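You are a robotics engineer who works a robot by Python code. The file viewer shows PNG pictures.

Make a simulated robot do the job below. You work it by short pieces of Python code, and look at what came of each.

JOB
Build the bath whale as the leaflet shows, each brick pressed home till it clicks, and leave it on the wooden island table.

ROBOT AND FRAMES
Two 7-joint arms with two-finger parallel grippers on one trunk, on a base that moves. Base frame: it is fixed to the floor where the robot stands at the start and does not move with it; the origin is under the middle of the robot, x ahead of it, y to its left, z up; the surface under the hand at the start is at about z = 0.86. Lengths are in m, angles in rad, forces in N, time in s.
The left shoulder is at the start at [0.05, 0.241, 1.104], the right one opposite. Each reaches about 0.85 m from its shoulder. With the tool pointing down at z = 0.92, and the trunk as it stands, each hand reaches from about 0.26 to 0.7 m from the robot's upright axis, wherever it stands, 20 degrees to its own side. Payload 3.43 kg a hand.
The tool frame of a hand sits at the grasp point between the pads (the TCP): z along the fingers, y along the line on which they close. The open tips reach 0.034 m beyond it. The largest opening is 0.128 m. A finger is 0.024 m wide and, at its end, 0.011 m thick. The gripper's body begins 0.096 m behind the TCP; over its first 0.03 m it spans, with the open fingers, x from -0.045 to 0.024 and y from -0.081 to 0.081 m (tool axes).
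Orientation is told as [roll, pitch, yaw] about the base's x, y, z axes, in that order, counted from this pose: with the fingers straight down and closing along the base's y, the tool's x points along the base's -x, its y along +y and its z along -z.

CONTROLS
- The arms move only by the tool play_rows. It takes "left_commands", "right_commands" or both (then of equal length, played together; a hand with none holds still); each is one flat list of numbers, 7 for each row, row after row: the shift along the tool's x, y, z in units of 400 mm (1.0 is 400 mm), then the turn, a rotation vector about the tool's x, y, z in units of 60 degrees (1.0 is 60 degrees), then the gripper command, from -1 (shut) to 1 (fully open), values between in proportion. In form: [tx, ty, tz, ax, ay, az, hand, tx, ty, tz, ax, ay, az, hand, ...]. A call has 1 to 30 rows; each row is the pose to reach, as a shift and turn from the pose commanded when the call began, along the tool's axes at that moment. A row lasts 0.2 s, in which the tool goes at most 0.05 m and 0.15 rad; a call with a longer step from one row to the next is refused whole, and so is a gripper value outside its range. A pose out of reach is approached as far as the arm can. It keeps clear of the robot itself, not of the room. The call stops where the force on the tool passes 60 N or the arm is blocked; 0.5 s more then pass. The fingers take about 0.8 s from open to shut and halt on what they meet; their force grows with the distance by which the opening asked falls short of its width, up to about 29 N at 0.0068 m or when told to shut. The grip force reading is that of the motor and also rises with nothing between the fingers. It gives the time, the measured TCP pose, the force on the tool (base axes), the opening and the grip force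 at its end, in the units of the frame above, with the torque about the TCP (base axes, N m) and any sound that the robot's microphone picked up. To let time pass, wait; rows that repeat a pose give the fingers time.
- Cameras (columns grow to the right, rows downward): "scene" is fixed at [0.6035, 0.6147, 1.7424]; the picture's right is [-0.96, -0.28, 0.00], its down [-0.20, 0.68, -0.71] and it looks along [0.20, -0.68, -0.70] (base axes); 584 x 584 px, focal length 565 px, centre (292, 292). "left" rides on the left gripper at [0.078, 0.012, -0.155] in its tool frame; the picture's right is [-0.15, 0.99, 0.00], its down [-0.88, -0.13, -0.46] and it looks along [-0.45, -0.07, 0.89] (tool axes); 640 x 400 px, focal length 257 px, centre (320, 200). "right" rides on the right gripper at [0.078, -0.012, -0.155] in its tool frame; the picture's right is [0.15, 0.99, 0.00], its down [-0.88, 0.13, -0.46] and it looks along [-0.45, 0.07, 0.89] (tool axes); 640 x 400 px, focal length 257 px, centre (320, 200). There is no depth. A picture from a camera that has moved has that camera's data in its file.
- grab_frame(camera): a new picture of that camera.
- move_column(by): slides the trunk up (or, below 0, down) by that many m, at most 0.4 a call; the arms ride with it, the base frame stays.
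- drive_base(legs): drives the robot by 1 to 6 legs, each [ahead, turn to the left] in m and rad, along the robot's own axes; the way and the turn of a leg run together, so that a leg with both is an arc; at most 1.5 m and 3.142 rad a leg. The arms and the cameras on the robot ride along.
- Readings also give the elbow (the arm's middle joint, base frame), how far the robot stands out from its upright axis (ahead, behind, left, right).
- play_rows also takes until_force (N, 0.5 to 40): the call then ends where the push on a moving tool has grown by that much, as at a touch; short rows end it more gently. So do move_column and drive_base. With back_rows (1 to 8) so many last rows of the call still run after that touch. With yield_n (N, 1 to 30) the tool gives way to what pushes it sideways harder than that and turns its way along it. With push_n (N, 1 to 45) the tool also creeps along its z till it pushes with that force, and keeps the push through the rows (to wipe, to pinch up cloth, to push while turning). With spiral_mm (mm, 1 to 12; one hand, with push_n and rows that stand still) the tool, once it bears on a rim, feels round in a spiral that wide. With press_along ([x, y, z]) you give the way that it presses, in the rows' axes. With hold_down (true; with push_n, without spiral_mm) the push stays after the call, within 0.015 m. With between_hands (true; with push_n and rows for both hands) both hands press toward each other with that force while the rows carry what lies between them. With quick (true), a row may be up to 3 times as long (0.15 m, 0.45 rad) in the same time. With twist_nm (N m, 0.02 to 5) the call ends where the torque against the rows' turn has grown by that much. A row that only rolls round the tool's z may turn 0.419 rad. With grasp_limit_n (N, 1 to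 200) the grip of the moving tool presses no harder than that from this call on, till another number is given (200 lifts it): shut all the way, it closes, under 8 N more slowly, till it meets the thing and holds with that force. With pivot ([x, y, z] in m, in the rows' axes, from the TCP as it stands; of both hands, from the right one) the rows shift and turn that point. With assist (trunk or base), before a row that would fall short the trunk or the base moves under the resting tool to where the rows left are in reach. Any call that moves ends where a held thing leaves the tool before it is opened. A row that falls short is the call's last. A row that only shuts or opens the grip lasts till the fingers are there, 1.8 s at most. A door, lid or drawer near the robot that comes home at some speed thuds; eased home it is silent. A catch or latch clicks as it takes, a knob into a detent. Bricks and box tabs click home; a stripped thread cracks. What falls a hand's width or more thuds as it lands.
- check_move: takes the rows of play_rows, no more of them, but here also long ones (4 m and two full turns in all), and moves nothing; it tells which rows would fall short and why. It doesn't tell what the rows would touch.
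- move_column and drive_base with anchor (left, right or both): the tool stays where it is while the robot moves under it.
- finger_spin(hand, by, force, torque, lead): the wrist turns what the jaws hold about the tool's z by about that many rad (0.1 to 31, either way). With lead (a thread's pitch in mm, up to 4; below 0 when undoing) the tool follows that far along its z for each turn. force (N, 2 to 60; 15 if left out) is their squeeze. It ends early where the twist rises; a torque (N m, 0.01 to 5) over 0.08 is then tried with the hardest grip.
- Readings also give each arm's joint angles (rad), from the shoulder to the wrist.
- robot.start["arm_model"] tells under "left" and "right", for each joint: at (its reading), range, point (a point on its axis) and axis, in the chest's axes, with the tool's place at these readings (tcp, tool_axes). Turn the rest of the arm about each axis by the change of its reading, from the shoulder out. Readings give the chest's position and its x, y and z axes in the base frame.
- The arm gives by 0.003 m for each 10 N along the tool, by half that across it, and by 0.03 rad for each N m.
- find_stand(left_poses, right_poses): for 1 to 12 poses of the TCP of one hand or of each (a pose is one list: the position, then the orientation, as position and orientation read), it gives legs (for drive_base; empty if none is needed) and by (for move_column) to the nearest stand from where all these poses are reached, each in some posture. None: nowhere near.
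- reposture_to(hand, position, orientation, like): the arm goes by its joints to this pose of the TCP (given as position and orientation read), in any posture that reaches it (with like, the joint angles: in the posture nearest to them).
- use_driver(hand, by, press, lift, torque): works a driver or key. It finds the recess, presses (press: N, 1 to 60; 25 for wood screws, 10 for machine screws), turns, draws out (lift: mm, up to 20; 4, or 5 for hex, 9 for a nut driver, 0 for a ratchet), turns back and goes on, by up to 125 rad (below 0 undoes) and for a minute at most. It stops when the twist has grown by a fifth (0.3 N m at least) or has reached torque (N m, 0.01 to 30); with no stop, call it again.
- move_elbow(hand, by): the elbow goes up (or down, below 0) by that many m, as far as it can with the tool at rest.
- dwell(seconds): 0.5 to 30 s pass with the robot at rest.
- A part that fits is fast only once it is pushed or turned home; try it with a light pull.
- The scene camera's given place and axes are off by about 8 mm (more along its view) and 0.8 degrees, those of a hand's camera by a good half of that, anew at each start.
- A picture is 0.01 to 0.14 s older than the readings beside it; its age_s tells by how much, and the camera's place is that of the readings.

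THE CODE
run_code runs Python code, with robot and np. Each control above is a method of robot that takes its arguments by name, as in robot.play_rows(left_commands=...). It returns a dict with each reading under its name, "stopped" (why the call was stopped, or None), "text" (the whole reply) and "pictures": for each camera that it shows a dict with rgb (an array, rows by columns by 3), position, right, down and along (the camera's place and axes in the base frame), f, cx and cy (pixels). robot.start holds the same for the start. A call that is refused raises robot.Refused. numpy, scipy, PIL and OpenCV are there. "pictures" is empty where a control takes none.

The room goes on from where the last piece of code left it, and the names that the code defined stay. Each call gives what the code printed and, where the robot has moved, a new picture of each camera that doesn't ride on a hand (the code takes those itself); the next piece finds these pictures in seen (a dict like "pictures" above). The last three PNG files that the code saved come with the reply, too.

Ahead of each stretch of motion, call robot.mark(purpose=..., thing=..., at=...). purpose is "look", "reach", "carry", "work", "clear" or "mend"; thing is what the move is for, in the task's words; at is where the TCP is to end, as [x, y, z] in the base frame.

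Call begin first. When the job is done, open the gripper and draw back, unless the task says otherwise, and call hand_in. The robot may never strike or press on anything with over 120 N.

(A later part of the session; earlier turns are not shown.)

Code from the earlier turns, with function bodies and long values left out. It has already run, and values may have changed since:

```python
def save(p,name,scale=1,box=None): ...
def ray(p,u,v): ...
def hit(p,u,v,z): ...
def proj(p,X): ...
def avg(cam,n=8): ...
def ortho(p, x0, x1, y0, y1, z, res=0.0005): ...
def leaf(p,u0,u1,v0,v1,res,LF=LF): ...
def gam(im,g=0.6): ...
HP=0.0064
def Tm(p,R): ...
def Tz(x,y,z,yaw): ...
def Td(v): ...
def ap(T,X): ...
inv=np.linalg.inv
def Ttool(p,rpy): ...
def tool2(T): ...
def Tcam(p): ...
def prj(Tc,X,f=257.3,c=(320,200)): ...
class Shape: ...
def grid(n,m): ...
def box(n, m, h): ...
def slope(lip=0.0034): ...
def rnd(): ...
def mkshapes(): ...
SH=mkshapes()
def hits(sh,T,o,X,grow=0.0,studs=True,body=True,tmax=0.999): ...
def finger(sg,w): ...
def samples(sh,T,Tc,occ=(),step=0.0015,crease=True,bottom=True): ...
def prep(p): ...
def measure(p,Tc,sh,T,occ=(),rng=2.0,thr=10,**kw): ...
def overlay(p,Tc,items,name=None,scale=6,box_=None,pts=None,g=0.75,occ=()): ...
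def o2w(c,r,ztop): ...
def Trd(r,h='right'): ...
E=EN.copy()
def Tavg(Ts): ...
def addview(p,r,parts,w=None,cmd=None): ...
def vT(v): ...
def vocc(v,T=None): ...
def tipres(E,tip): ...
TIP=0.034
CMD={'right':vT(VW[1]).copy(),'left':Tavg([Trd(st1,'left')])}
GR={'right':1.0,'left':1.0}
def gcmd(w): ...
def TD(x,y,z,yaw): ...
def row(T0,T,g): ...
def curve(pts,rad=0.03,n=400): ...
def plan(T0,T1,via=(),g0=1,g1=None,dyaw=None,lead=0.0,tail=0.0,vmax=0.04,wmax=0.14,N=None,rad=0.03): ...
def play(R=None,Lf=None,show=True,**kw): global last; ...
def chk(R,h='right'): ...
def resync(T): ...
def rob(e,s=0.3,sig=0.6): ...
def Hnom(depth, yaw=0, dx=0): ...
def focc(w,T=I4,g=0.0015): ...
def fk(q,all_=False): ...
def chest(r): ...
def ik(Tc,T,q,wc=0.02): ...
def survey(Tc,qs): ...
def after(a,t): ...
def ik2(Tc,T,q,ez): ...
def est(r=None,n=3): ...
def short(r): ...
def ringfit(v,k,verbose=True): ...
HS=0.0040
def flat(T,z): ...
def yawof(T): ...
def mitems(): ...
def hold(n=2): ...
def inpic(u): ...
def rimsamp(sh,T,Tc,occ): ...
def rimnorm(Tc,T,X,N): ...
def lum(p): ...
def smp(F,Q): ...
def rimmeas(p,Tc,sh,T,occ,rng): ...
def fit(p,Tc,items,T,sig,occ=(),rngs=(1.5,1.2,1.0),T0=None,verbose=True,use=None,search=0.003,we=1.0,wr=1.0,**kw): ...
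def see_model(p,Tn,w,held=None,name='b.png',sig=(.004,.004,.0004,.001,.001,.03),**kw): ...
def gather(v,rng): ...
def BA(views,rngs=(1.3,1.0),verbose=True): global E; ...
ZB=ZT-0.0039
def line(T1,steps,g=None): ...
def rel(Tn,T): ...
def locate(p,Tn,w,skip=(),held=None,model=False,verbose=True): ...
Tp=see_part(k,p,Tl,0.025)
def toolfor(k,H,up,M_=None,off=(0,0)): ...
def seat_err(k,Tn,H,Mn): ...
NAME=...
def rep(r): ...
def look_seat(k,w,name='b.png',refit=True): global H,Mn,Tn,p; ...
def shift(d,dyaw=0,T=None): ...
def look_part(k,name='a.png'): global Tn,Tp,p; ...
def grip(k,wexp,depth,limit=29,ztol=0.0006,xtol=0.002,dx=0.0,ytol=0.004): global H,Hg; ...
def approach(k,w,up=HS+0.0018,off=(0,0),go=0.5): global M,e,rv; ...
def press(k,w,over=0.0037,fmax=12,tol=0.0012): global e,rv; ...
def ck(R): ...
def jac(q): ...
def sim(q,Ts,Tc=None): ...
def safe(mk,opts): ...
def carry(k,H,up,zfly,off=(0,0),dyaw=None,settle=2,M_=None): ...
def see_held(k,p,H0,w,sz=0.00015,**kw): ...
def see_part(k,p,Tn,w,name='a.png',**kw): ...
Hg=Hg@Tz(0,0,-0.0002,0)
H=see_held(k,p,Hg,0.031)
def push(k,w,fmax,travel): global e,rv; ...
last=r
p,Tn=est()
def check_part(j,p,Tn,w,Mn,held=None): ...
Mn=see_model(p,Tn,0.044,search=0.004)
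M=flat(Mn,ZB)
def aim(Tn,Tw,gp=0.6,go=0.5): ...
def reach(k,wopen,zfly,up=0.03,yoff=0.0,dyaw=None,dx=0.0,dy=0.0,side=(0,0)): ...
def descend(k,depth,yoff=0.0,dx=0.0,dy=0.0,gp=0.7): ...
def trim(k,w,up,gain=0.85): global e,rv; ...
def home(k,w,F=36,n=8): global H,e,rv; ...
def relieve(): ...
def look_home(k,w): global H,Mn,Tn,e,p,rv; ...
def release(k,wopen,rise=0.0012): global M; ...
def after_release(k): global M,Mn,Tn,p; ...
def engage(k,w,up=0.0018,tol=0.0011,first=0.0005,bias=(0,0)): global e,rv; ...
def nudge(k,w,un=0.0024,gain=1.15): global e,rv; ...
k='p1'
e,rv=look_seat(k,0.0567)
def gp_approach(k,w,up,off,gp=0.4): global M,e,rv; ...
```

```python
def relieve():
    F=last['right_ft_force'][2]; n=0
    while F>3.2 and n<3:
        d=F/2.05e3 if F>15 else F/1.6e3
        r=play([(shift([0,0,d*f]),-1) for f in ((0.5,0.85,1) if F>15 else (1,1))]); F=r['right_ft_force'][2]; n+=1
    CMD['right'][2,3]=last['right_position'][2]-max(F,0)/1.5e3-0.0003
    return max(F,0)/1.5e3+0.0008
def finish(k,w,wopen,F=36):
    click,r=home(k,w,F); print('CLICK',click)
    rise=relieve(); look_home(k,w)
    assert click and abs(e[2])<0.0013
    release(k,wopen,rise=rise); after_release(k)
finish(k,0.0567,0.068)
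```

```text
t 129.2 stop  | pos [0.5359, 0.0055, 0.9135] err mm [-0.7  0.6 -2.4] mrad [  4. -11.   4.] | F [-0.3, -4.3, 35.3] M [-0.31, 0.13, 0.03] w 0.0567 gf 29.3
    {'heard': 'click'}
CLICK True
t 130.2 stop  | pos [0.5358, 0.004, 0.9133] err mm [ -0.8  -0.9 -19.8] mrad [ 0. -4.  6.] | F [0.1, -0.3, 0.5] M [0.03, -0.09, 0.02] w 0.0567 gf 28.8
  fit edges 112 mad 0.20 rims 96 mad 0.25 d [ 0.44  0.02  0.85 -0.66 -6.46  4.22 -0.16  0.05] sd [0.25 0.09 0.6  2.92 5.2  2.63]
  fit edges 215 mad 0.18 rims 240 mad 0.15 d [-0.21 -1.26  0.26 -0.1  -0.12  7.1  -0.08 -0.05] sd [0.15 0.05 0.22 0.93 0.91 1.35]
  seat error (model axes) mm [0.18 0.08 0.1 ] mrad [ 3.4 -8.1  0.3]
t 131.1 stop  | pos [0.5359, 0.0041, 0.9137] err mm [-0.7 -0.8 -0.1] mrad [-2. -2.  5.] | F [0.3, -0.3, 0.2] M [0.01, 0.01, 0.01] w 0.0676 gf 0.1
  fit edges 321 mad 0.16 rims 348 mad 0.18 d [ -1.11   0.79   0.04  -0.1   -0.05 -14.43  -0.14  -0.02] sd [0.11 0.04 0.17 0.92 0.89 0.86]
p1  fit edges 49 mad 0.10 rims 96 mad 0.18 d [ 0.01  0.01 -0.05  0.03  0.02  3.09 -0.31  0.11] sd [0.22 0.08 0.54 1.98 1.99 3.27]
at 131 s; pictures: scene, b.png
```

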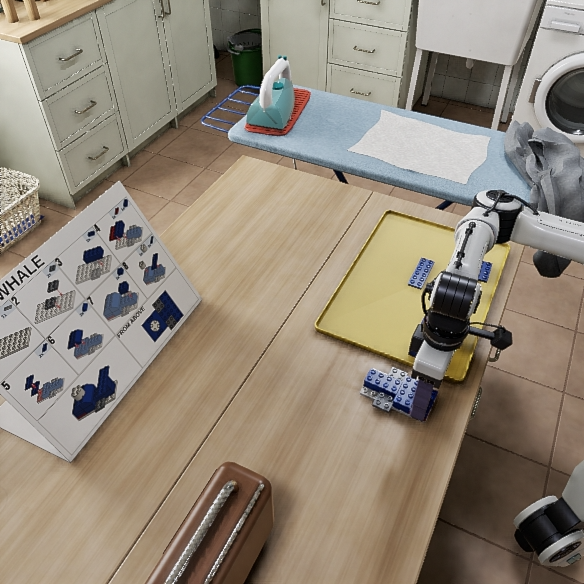

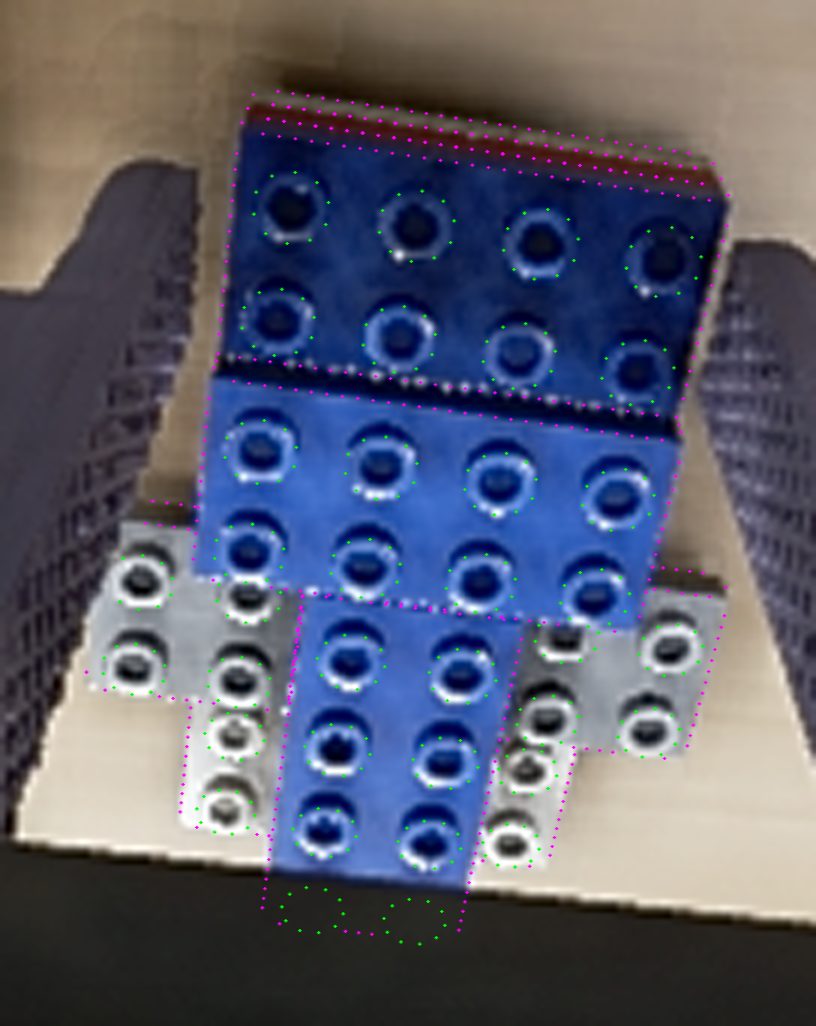

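```python
k='p2'; reach(k,0.067,0.965,up=0.032); save(p,'r.png',2)
descend(k,HP+0.0006,gp=0.6)
```

```text
t 135.0 stop  | pos [0.4493, -0.3864, 0.9297] err mm [-1.9 -1.4 -0.1] mrad [ 2. -2.  3.] | F [0.6, -0.6, -0.2] M [-0.03, 0.03, 0.03] w 0.0676 gf 0.1
  q [ 1.44  2.33 -1.31  2.11  1.74 -1.66  0.6 ] [0.1749, -0.5047, 1.1362]
  fit edges 152 mad 0.11 rims 96 mad 0.16 d [-0.17  0.    0.01  0.03  0.08  0.89 -0.29  0.14] sd [0.07 0.06 0.15 1.   1.   2.66]
part in hand axes: dx 1.71 dy 1.15 tips above its bottom 31.83 dyaw -3.8 mrad; tool tilt [ 1.6 -1.3]
t 136.6 stop  | pos [0.4526, -0.384, 0.9035] err mm [ 1.5  0.9 -1.3] mrad [ 2. -2.  2.] | F [0.8, 0.7, 0.0] M [0.01, 0.0, -0.01] w 0.0676 gf 0.1
  fit edges 154 mad 0.14 rims 96 mad 0.23 d [-0.07  0.16 -0.03 -0.01  0.15  0.15 -0.32  0.06] sd [0.07 0.06 0.14 1.   0.99 2.51]
part in hand axes: dx 0.00 dy -0.63 tips above its bottom 6.23 dyaw -5.5 mrad; tool tilt [ 2.1 -0.9]
at 137 s; pictures: scene, r.png, a.png
```

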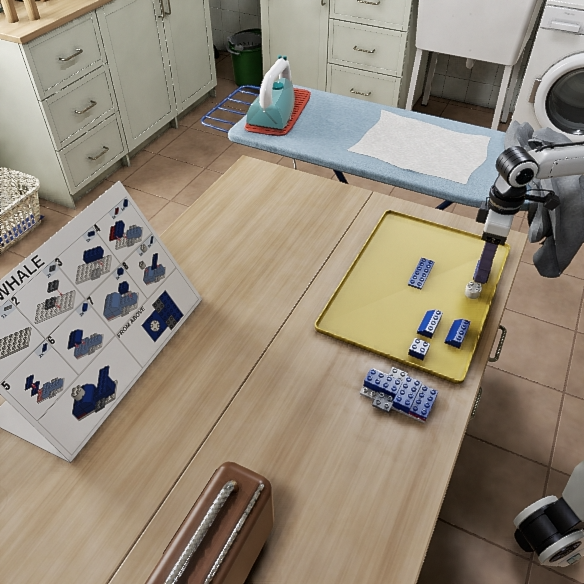

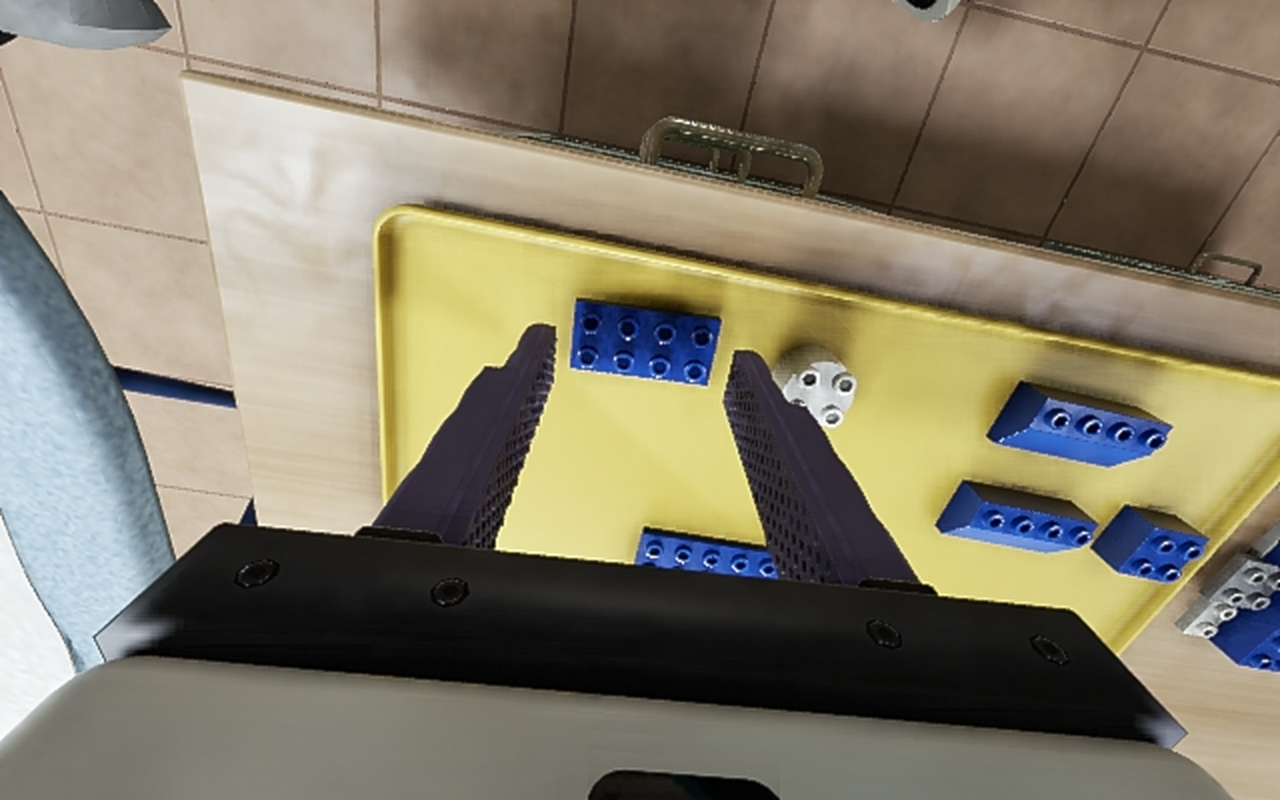

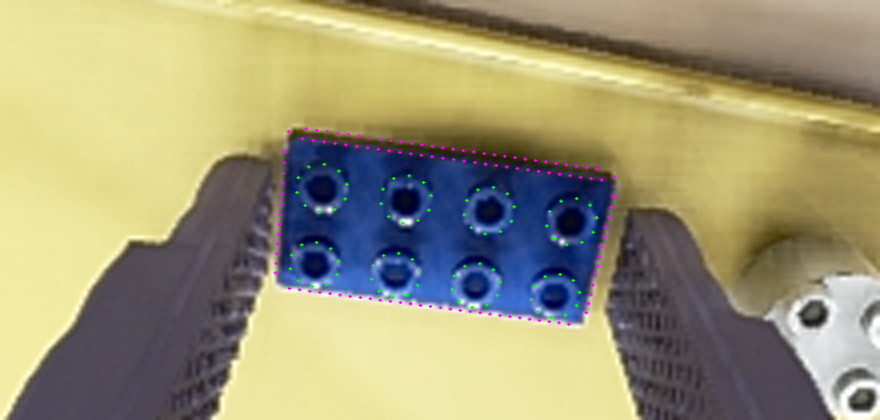

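```python
def tipz():
    p_,o_=tool2(Tn); return -(inv(Tz(*p_,o_[2]))@Tp)[2,3]-TIP
def level(k,lo,hi):
    for i in range(3):
        z=tipz()
        if lo<=z<=hi: return
        T0=CMD['right'].copy(); T0[2,3]+=0.75*((lo+hi)/2-z); play([(T0,GR['right'])]*3); look_part(k)
    assert lo<=tipz()<=hi
level(k,HP+0.0004,HP+0.0016)
grip(k,0.0567,HP+0.001,limit=200,ztol=0.002)
assert HP<H[2,3]-TIP<HP+0.0022,H[2,3]
r=carry(k,H,0.013,0.965,off=(-0.0025,0))
e,rv=look_seat(k,0.0567)
```

```text
t 137.3 stop  | pos [0.4513, -0.3843, 0.9051] err mm [ 0.2  0.6 -0.6] mrad [ 2. -2.  2.] | F [-0.2, -0.8, -0.2] M [0.04, -0.04, 0.02] w 0.0676 gf 0.1
  fit edges 154 mad 0.11 rims 95 mad 0.17 d [-0.23  0.04  0.01 -0.03  0.12  0.16 -0.3   0.04] sd [0.07 0.06 0.14 1.   0.99 2.49]
part in hand axes: dx 0.09 dy -0.62 tips above its bottom 7.61 dyaw -4.7 mrad; tool tilt [ 1.6 -1.9]
t 138.7 stop  | pos [0.4512, -0.3844, 0.905] err mm [ 0.1  0.5 -0.7] mrad [ 2. -2. -3.] | F [0.0, 0.1, -0.4] M [0.05, 0.03, -0.01] w 0.0567 gf 29.2
  fit edges 119 mad 0.18 rims 96 mad 0.24 d [-0.15  0.62  0.   -0.    0.13 -0.32 -0.32  0.06] sd [0.07 0.08 0.15 1.   0.99 2.67]
part in hand axes: dx 0.09 dy 0.09 tips above its bottom 7.45 dyaw 1.7 mrad; tool tilt [ 2.2 -0.9]
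t 142.4 stop  | pos [0.5348, 0.0074, 0.9327] err mm [ 0.8  1.  -0.8] mrad [-1.  0.  1.] | F [-0.2, 0.0, -0.4] M [0.0, 0.01, 0.01] w 0.0567 gf 28.8
  q [ 1.51  1.01 -1.28  1.78  1.59 -1.81  1.67] [0.4798, -0.2813, 1.0972]
  fit edges 120 mad 0.14 rims 96 mad 0.18 d [ 0.18  0.06  0.01 -0.31 -2.29  2.21 -0.07  0.08] sd [0.08 0.08 0.15 2.91 5.03 2.46]
  fit edges 253 mad 0.12 rims 264 mad 0.12 d [-0.3  -0.54 -0.56 -0.22  0.56 -0.05 -0.12 -0.09] sd [0.12 0.05 0.2  0.95 0.93 1.28]
  seat error (model axes) mm [-1.41  1.22 12.12] mrad [-3.6 -2.   3.5]
at 142 s; pictures: scene, a.png, b.png
```

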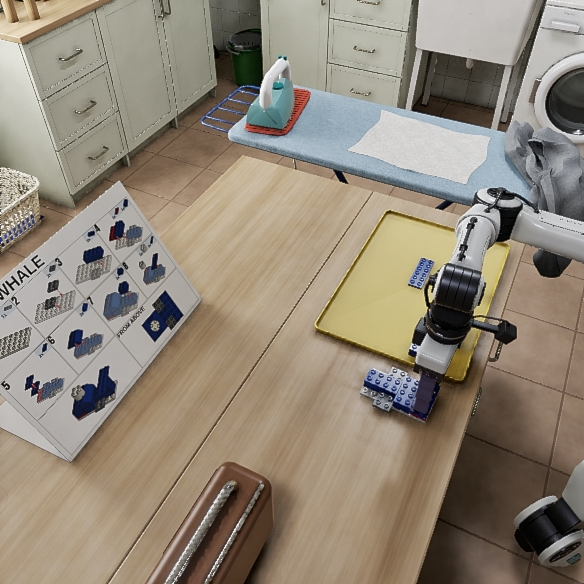

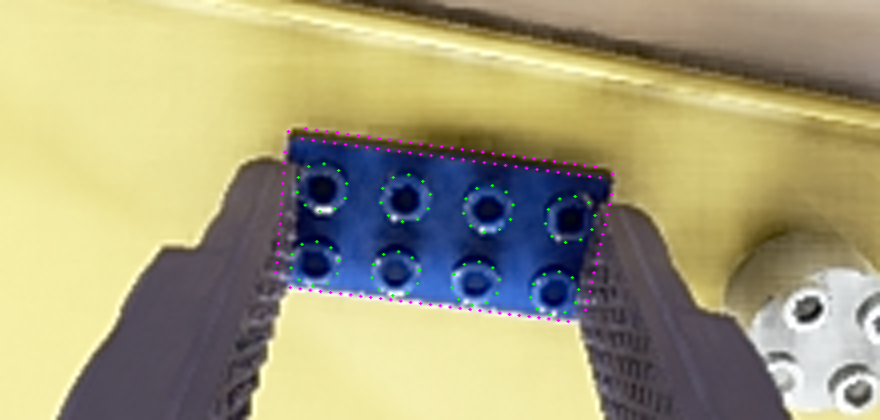

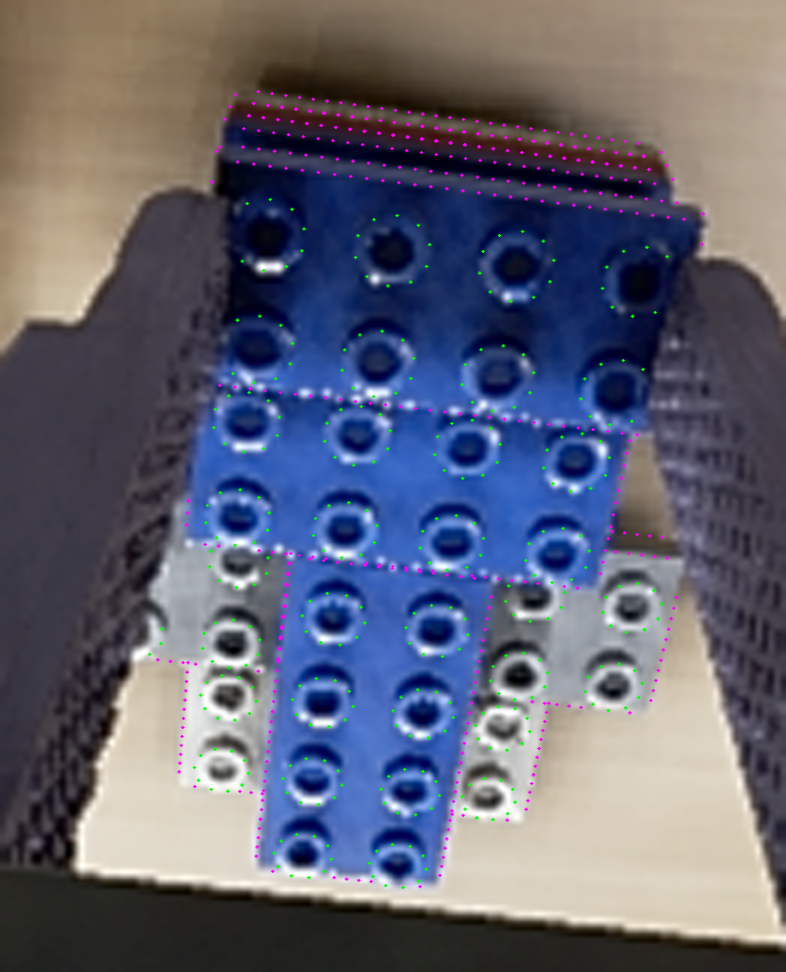

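```python
def trim(k,w,up,gain=0.8,off=(0,0),gy=0.4):
    global e,rv
    L=e[2]-up; d=[-gain*(e[0]-off[0]),-gain*(e[1]-off[1])]
    fs=(0.3,0.6,0.85,1,1) if L>0.004 else (0.5,1,1,1)
    r=play([(shift([d[0]*min(1,2*f),d[1]*min(1,2*f),-L*f],-rv[2]*gy),-1) for f in fs],until_force=4)
    if short(r): resync(Trd(r))
    e,rv=look_seat(k,w); return r
r=trim(k,0.0567,0.0056,gain=0.9,off=(-0.0011,0))
```

```text
t 143.6 stop  | pos [0.5358, 0.0046, 0.9242] err mm [ 1.8 -0.7 -2.8] mrad [-1.  0.  2.] | F [-0.4, -0.7, -0.3] M [0.0, 0.0, 0.0] w 0.0567 gf 29.1
  fit edges 117 mad 0.12 rims 96 mad 0.20 d [ 0.25  0.07  0.01 -0.29 -4.17  2.11 -0.11  0.1 ] sd [0.08 0.08 0.15 2.91 5.05 2.52]
  fit edges 197 mad 0.15 rims 264 mad 0.19 d [ 0.61 -0.59 -0.67  0.1   0.47 -0.87 -0.14 -0.1 ] sd [0.15 0.06 0.23 0.94 0.93 1.36]
  seat error (model axes) mm [-0.5  -0.47  4.56] mrad [-4.1 -3.6  4.2]
at 144 s; pictures: scene, b.png
```

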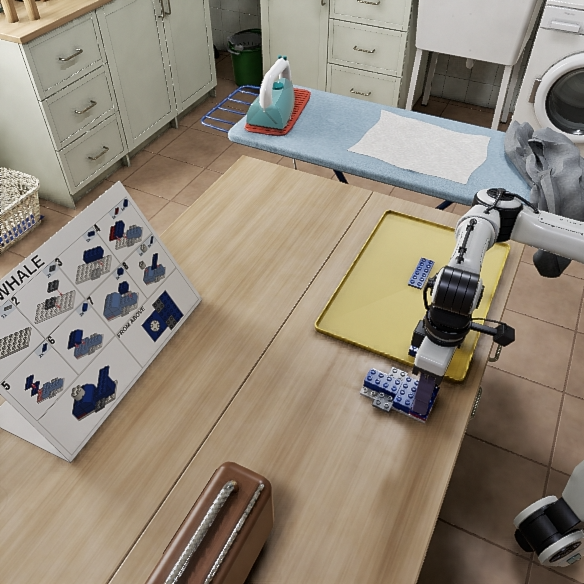

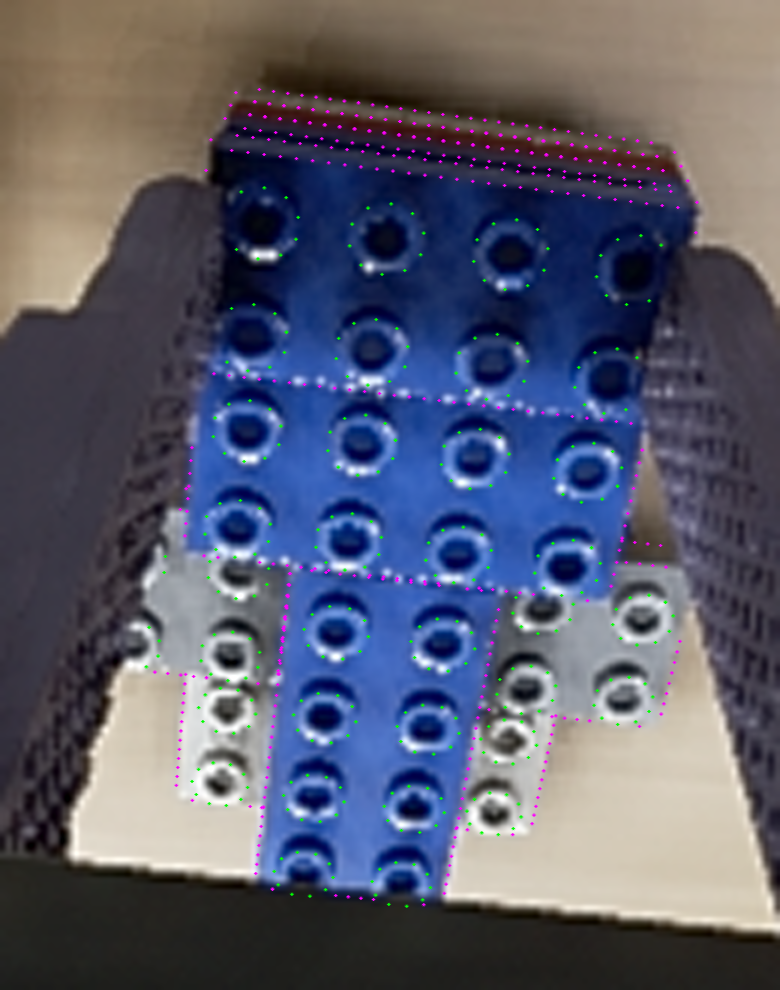

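```python
def engage(k,w,up=0.0012,tol=0.0011,first=0.0003,bias=(0,0),gain=0.7):
    global e,rv
    assert np.hypot(e[0],e[1])<tol and abs(rv[2])<0.015,'not lined up'
    robot.mark(purpose='work',thing=NAME[k],at=[float(x) for x in toolfor(k,H,0)[:3,3]])
    L=e[2]-up; zs=np.r_[0,np.linspace(first,L,max(2,int(np.ceil(L/0.0012))+1)),L]
    r=play([(shift([-gain*e[0]+bias[0],-gain*e[1]+bias[1],-z],-0.4*rv[2]),-1) for z in zs],until_force=8)
    if short(r): resync(Trd(r))
    e,rv=look_seat(k,w); return r
r=engage(k,0.0567,up=0.0006,bias=(0.0007,-0.0001))
```

```text
t 145.2 stop  | pos [0.5363, 0.0063, 0.9234] err mm [1.2 1.  0.3] mrad [ 0. -1. -7.] | F [0.8, -0.8, 4.9] M [0.0, -0.05, 0.04] w 0.0567 gf 29.4
  fit edges 119 mad 0.14 rims 96 mad 0.19 d [ 0.23  0.03  0.02 -0.32 -3.8   2.16 -0.06  0.1 ] sd [0.08 0.08 0.15 2.91 5.05 2.49]
  fit edges 197 mad 0.19 rims 264 mad 0.16 d [ 0.18  0.04 -0.7  -0.22  0.46 -5.91 -0.11 -0.07] sd [0.15 0.05 0.23 0.94 0.93 1.35]
  seat error (model axes) mm [0.2  0.07 3.38] mrad [-2.  -5.1 -0.5]
at 145 s; pictures: scene, b.png
```

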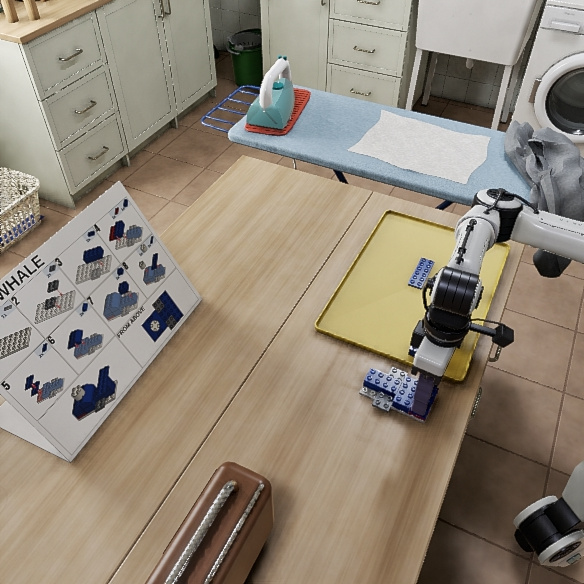

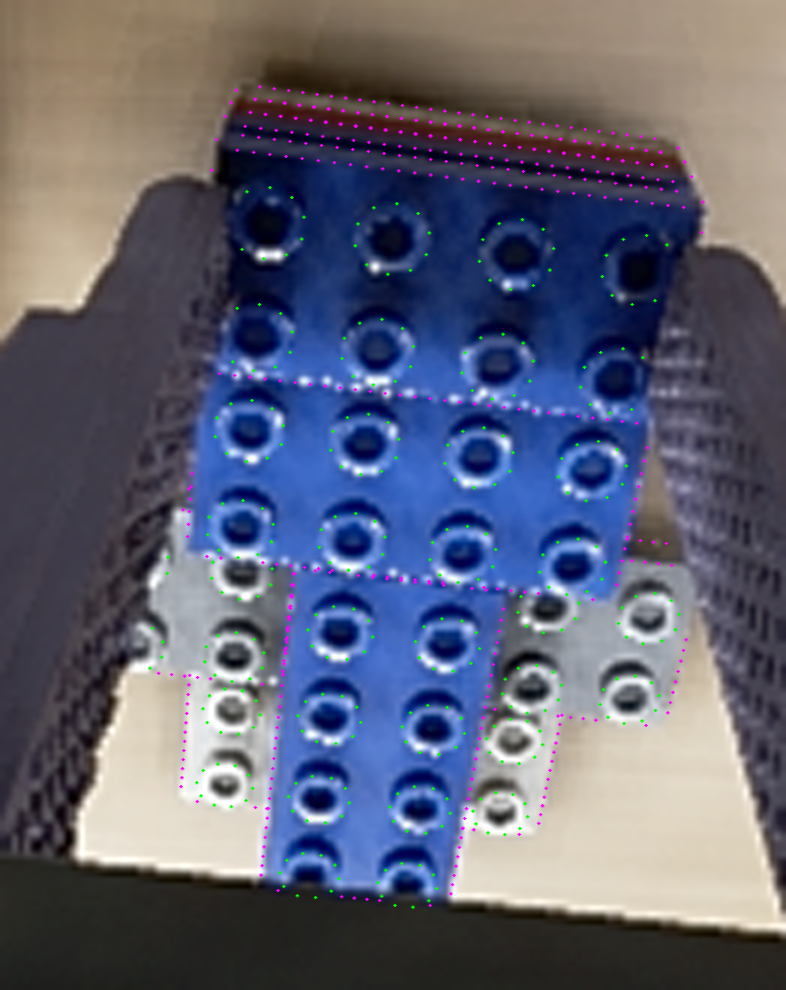

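```python
finish(k,0.0567,0.068)
```

```text
t 147.0 stop  | pos [0.5366, 0.0057, 0.9197] err mm [ 1.5  0.4 -3.4] mrad [ 3. -9. -5.] | F [1.8, -5.0, 37.3] M [-0.32, 0.13, 0.06] w 0.0567 gf 29.2
    {'heard': 'click'}
CLICK True
t 147.9 stop  | pos [0.5369, 0.0058, 0.9201] err mm [  1.8   0.5 -21.1] mrad [ 1. -4. -6.] | F [0.3, 0.0, -0.1] M [-0.02, -0.05, 0.0] w 0.0567 gf 29.1
  fit edges 90 mad 0.21 rims 96 mad 0.18 d [ 0.23  0.02  1.42 -0.43 -3.8   2.95 -0.27  0.08] sd [0.25 0.09 0.58 2.92 5.28 2.72]
  fit edges 187 mad 0.13 rims 264 mad 0.16 d [ 1.17 -0.6  -0.   -0.35  0.39 -5.64 -0.07 -0.03] sd [0.15 0.05 0.22 0.94 0.93 1.39]
  seat error (model axes) mm [-0.03  0.07  0.53] mrad [-2.4 -6.6  0.3]
t 148.6 stop  | pos [0.5358, 0.0064, 0.9206] err mm [ 0.7  1.1 -0. ] mrad [-1. -4. -6.] | F [0.0, 0.3, -0.4] M [0.03, -0.03, -0.02] w 0.0676 gf 0.1
  fit edges 316 mad 0.11 rims 372 mad 0.15 d [-1.19 -0.02  0.05 -0.09 -0.08  1.01 -0.1  -0.05] sd [0.11 0.04 0.18 0.91 0.88 0.79]
p2  fit edges 76 mad 0.11 rims 96 mad 0.13 d [-0.04  0.03  0.09 -0.13 -0.    1.69 -0.28  0.08] sd [0.21 0.07 0.51 1.97 1.99 3.13]
at 149 s; pictures: scene, b.png
```

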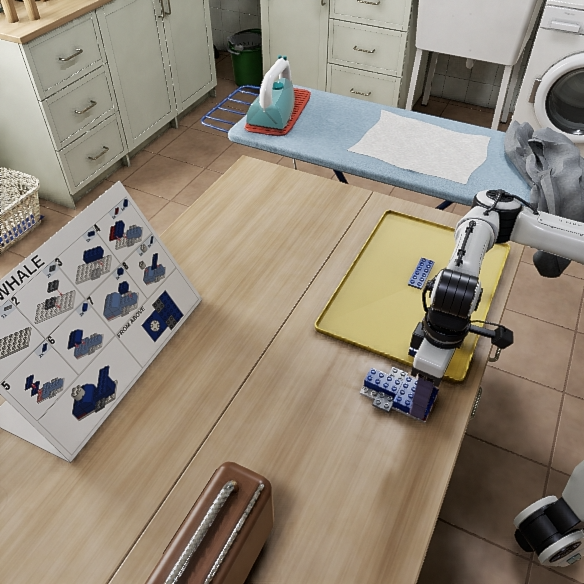

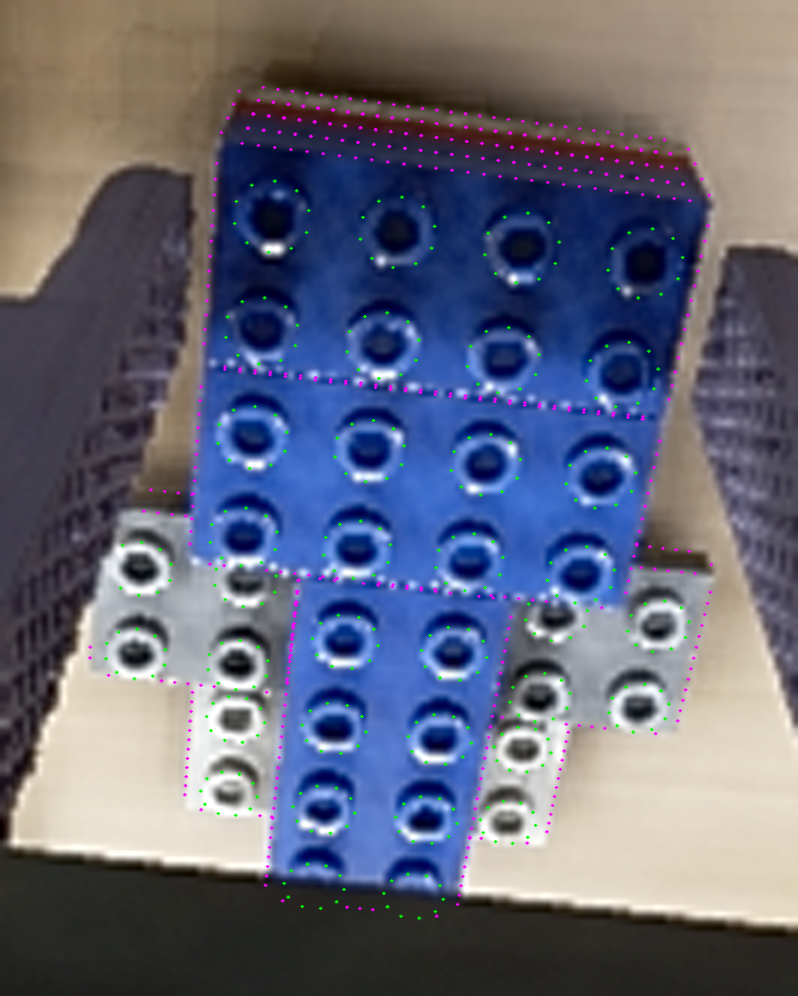

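```python
k='sA'; reach(k,0.073,0.97,up=0.036); save(p,'r.png',2)
descend(k,0.0075,gp=0.5)
```

```text
t 151.3 stop  | pos [0.5493, -0.192, 0.9332] err mm [ 1.9 -1.6 -0.6] mrad [ 0.  1. -1.] | F [0.4, -0.8, 1.2] M [0.02, 0.01, -0.02] w 0.0726 gf 0.0
  q [ 1.41  1.61 -1.2   1.95  1.66 -1.77  1.24] [0.3787, -0.434, 1.1104]
  fit edges 175 mad 0.16 rims 47 mad 0.15 d [-0.05  0.04 -0.01 -0.02  0.08 -0.85 -0.19  0.1 ] sd [0.08 0.07 0.15 0.99 0.99 2.8 ]
part in hand axes: dx -1.03 dy 0.74 tips above its bottom 34.61 dyaw -1.3 mrad; tool tilt [-0.4  1.2]
t 153.1 stop  | pos [0.5485, -0.1904, 0.9044] err mm [ 1.2 -0.  -0.9] mrad [ 0.  1. -1.] | F [-0.4, -0.3, 0.5] M [-0.04, 0.0, 0.0] w 0.0726 gf 0.1
  fit edges 172 mad 0.19 rims 47 mad 0.16 d [-0.02  0.01 -0.04 -0.04  0.09 -0.23 -0.23  0.06] sd [0.08 0.07 0.14 0.99 0.99 2.69]
part in hand axes: dx 0.25 dy -0.48 tips above its bottom 7.35 dyaw -0.4 mrad; tool tilt [-0.6  0.9]
at 153 s; pictures: scene, r.png, a.png
```

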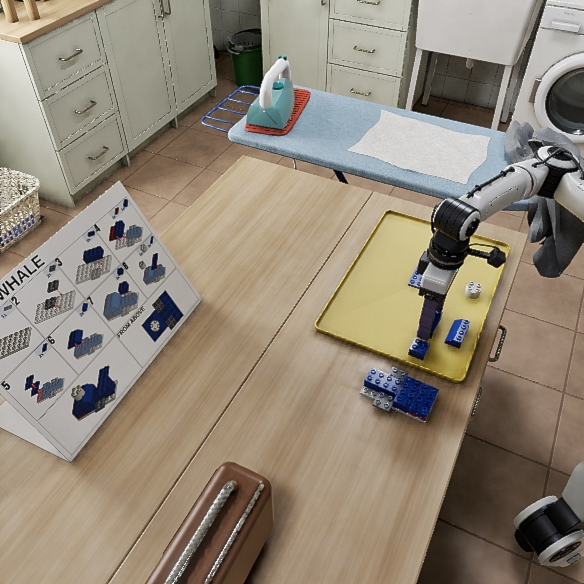

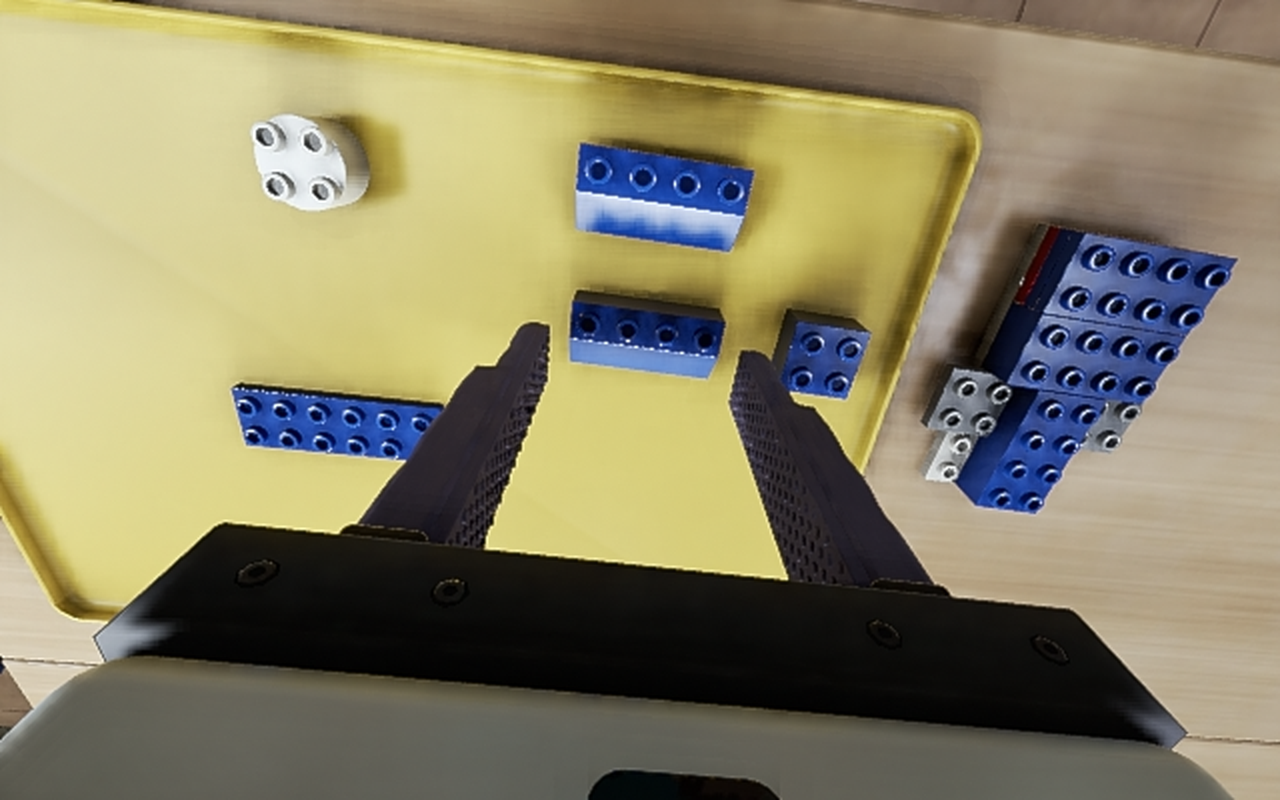

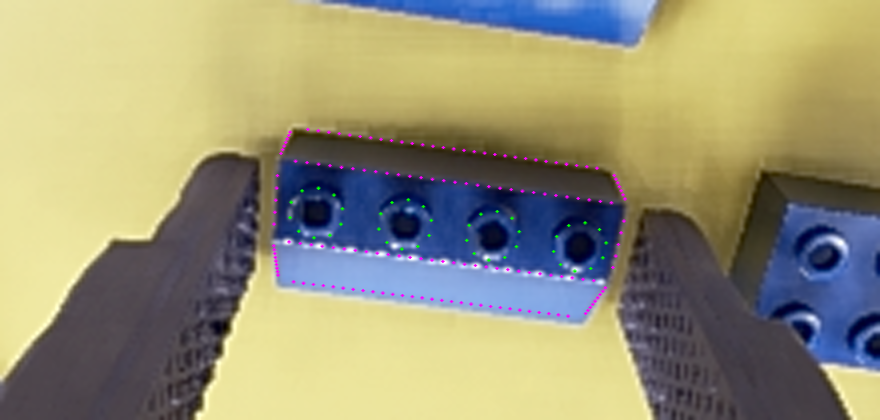

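```python
for lip in (0.0034,0.0042,0.005,0.0058,0.0064):
    SH['sA']=slope(lip); X,m,n,K=measure(p,Tn@E,SH['sA'],Tp,focc(0.0726,Tn),2.0)
    s=(np.abs(X[:,2]-lip)<1e-5)&(X[:,0]>0.015); c_=prj(Tn@E,Tp[:3,3])
    print(lip,s.sum(),np.median((((prj(Tn@E,ap(Tp,X))-m)*n).sum(1)*np.sign(((m-c_)*n).sum(1)))[s]))
save(gam(p['rgb'],0.6),'a.png',6,(380,90,620,270))
```

```text
0.0034 39 -1.7000000000000026
0.0042 39 -1.3000000000000025
0.005 39 -0.8999999999999911
0.0058 39 -0.4999999999999909
0.0064 39 -0.100000000000007
at 153 s; pictures: a.png
```

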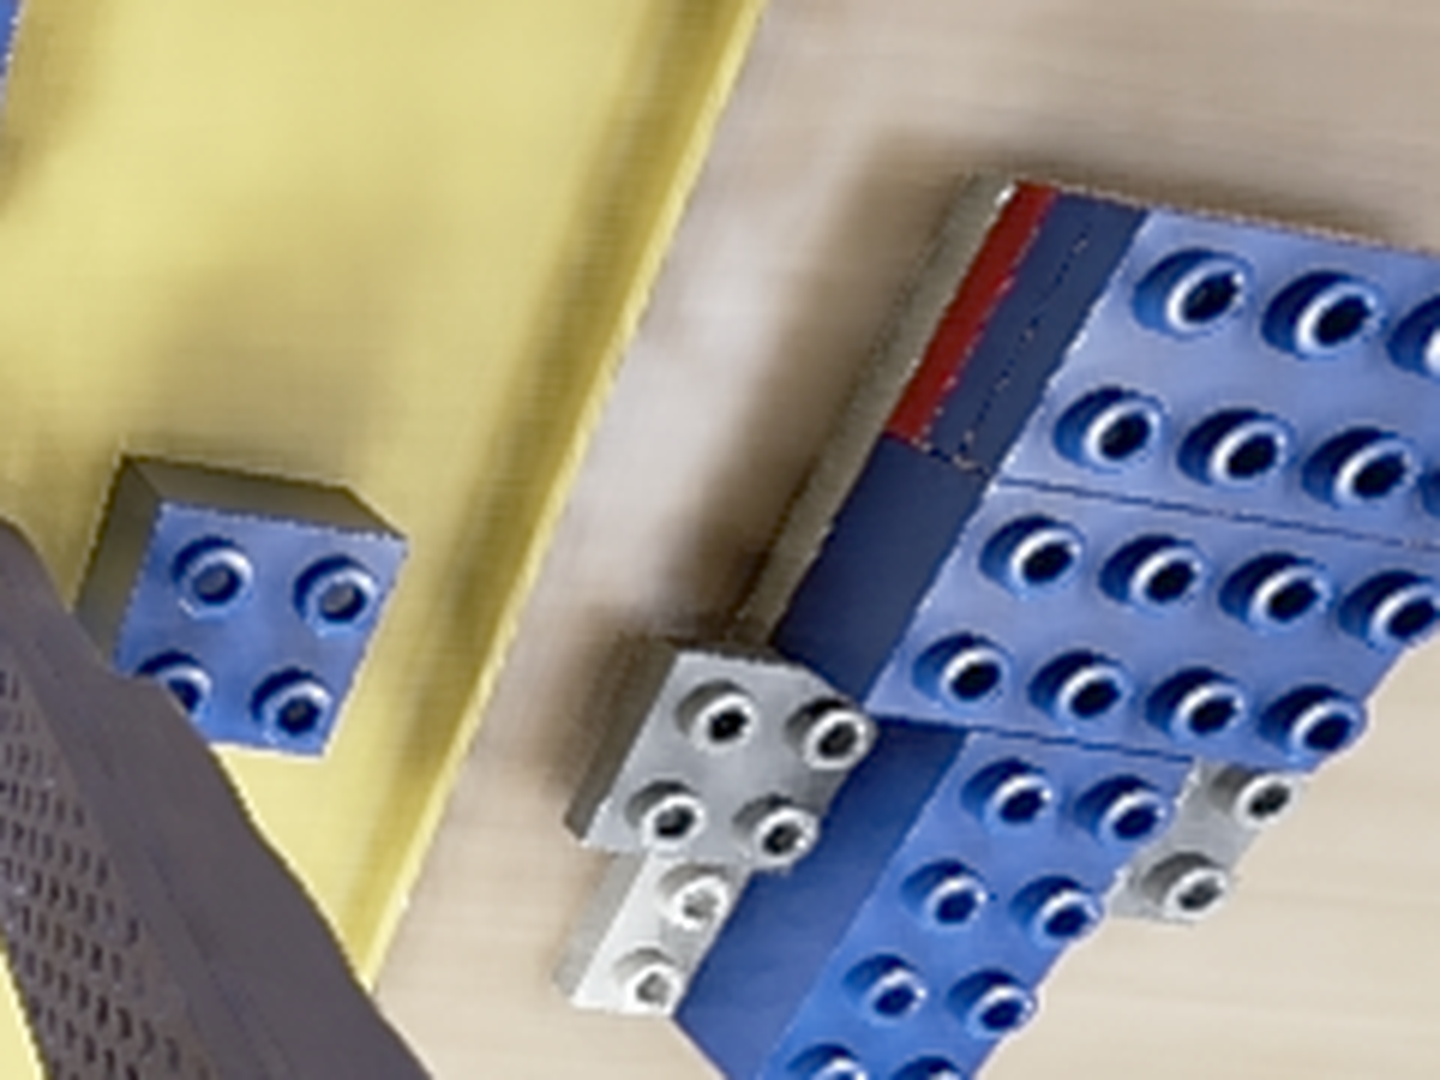

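```python
SH['sA']=slope(0.0064); SH['sB']=slope(0.0064)
look_part(k)
grip(k,0.0628,0.0075,limit=200,ztol=0.0015)
r=carry(k,H,HS+0.007,0.975)
e,rv=look_seat(k,0.0628)
```

```text
fit edges 210 mad 0.17 rims 48 mad 0.18 d [ 0.06  0.03 -0.06 -0.06 -0.26 -0.64 -0.14  0.08] sd [0.07 0.06 0.14 0.99 0.97 2.44]
part in hand axes: dx 0.32 dy -0.47 tips above its bottom 7.37 dyaw -0.7 mrad; tool tilt [-0.6  1. ]
t 154.4 stop  | pos [0.5484, -0.1904, 0.9045] err mm [ 1.1 -0.  -0.8] mrad [ 0.  1. -0.] | F [0.1, 0.5, 0.6] M [0.01, 0.0, 0.0] w 0.0627 gf 28.8
  fit edges 176 mad 0.18 rims 48 mad 0.18 d [-0.07  0.61 -0.04 -0.03 -0.24  4.92 -0.13  0.1 ] sd [0.07 0.08 0.15 0.99 0.97 2.48]
part in hand axes: dx 0.23 dy 0.12 tips above its bottom 7.39 dyaw 4.7 mrad; tool tilt [-0.7  0.9]
t 157.1 stop  | pos [0.5672, -0.0025, 0.936] err mm [-0.  -0.7 -1.9] mrad [-1.  0.  4.] | F [0.8, -1.0, 0.0] M [0.0, -0.04, -0.04] w 0.0627 gf 29.4
  q [ 1.49  1.   -1.24  1.67  1.55 -1.83  1.56] [0.4809, -0.2807, 1.0973]
  fit edges 159 mad 0.23 rims 48 mad 0.12 d [ 0.18 -0.01 -0.04 -0.23 -5.99 -0.72 -0.03  0.07] sd [0.09 0.09 0.15 2.8  3.42 2.56]
  fit edges 214 mad 0.20 rims 239 mad 0.17 d [-0.28 -0.01 -0.72 -0.08  0.22  0.77 -0.19  0.04] sd [0.09 0.05 0.19 0.97 0.94 0.86]
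  seat error (model axes) mm [ 0.75 -0.27  9.64] mrad [-0.7 -6.   2.5]
at 157 s; pictures: scene, a.png, b.png
```

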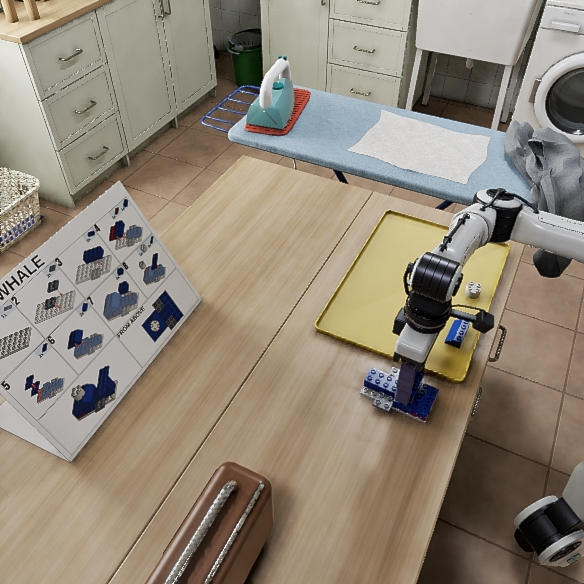

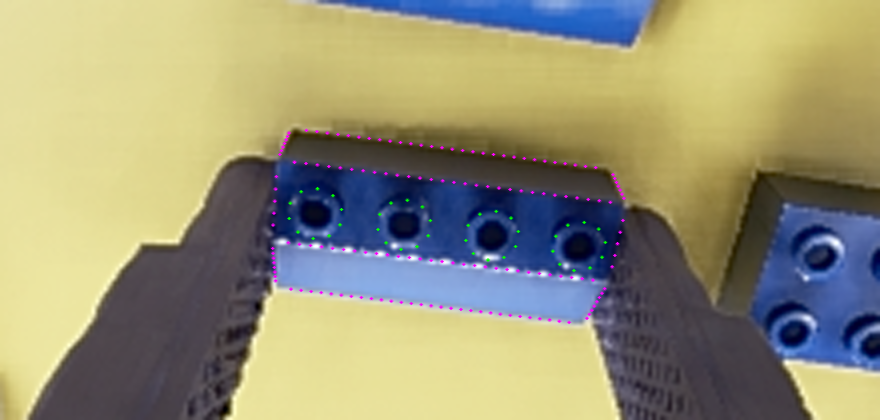

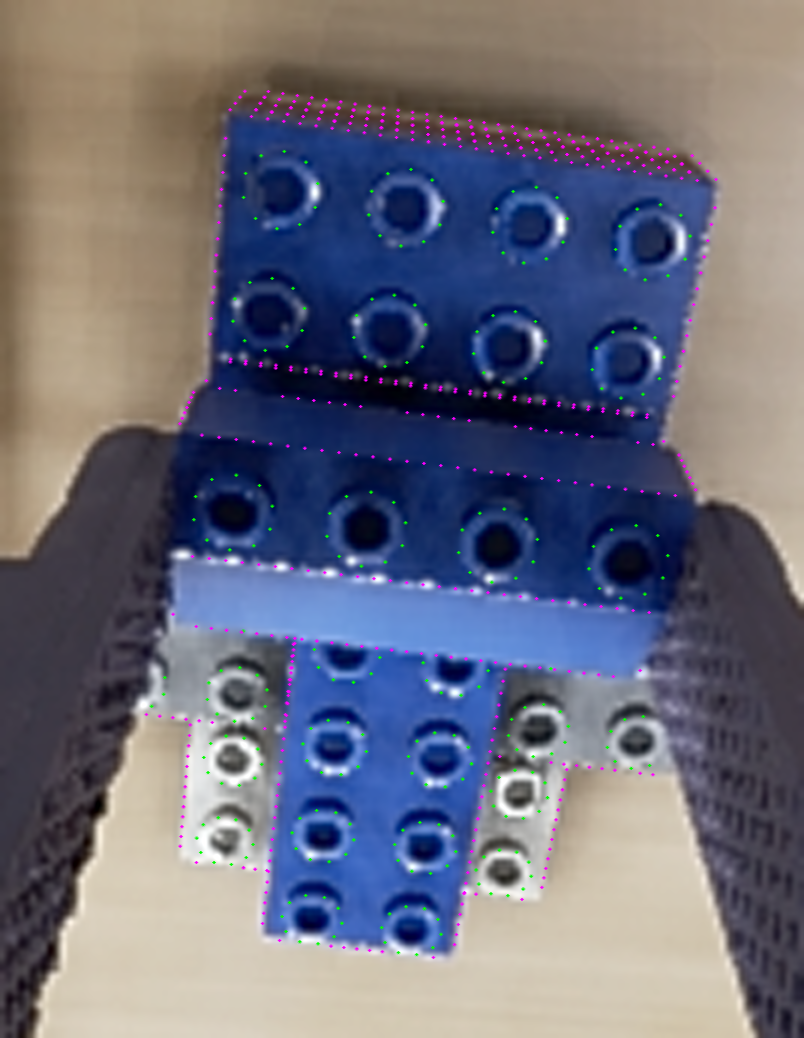

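```python
def look_seat(k,w,name='b.png'):
    global H,Mn,Tn,p
    p,Tn=est(); H=see_held(k,p,Hg,w)
    if np.linalg.norm((inv(Hg)@H)[:3,3])<0.00045: H=Hg.copy()
    Mn=see_model(p,Tn,w,held=(k,H),name=name); return seat_err(k,Tn,H,Mn)
H=Hg.copy(); e,rv=seat_err(k,Tn,H,Mn)
r=trim(k,0.0628,0.0056,gain=0.8)
```

```text
seat error (model axes) mm [ 0.57 -0.26  9.68] mrad [-0.4 -0.   3.2]
t 158.3 stop  | pos [0.5675, -0.0013, 0.9327] err mm [ 0.7  0.2 -1.1] mrad [-2. -1. -4.] | F [-0.1, -1.3, -0.1] M [0.04, 0.01, 0.04] w 0.0627 gf 28.9
  fit edges 161 mad 0.20 rims 48 mad 0.13 d [ 0.16 -0.01 -0.04 -0.23 -5.53 -0.8  -0.07  0.07] sd [0.09 0.09 0.15 2.79 3.43 2.53]
  fit edges 213 mad 0.18 rims 234 mad 0.16 d [-0.37 -0.04 -0.73  0.05  0.24  0.05 -0.18  0.04] sd [0.09 0.05 0.19 0.96 0.93 0.87]
  seat error (model axes) mm [0.24 0.64 5.99] mrad [-1.5 -0.6 -4.9]
at 158 s; pictures: scene, b.png
```

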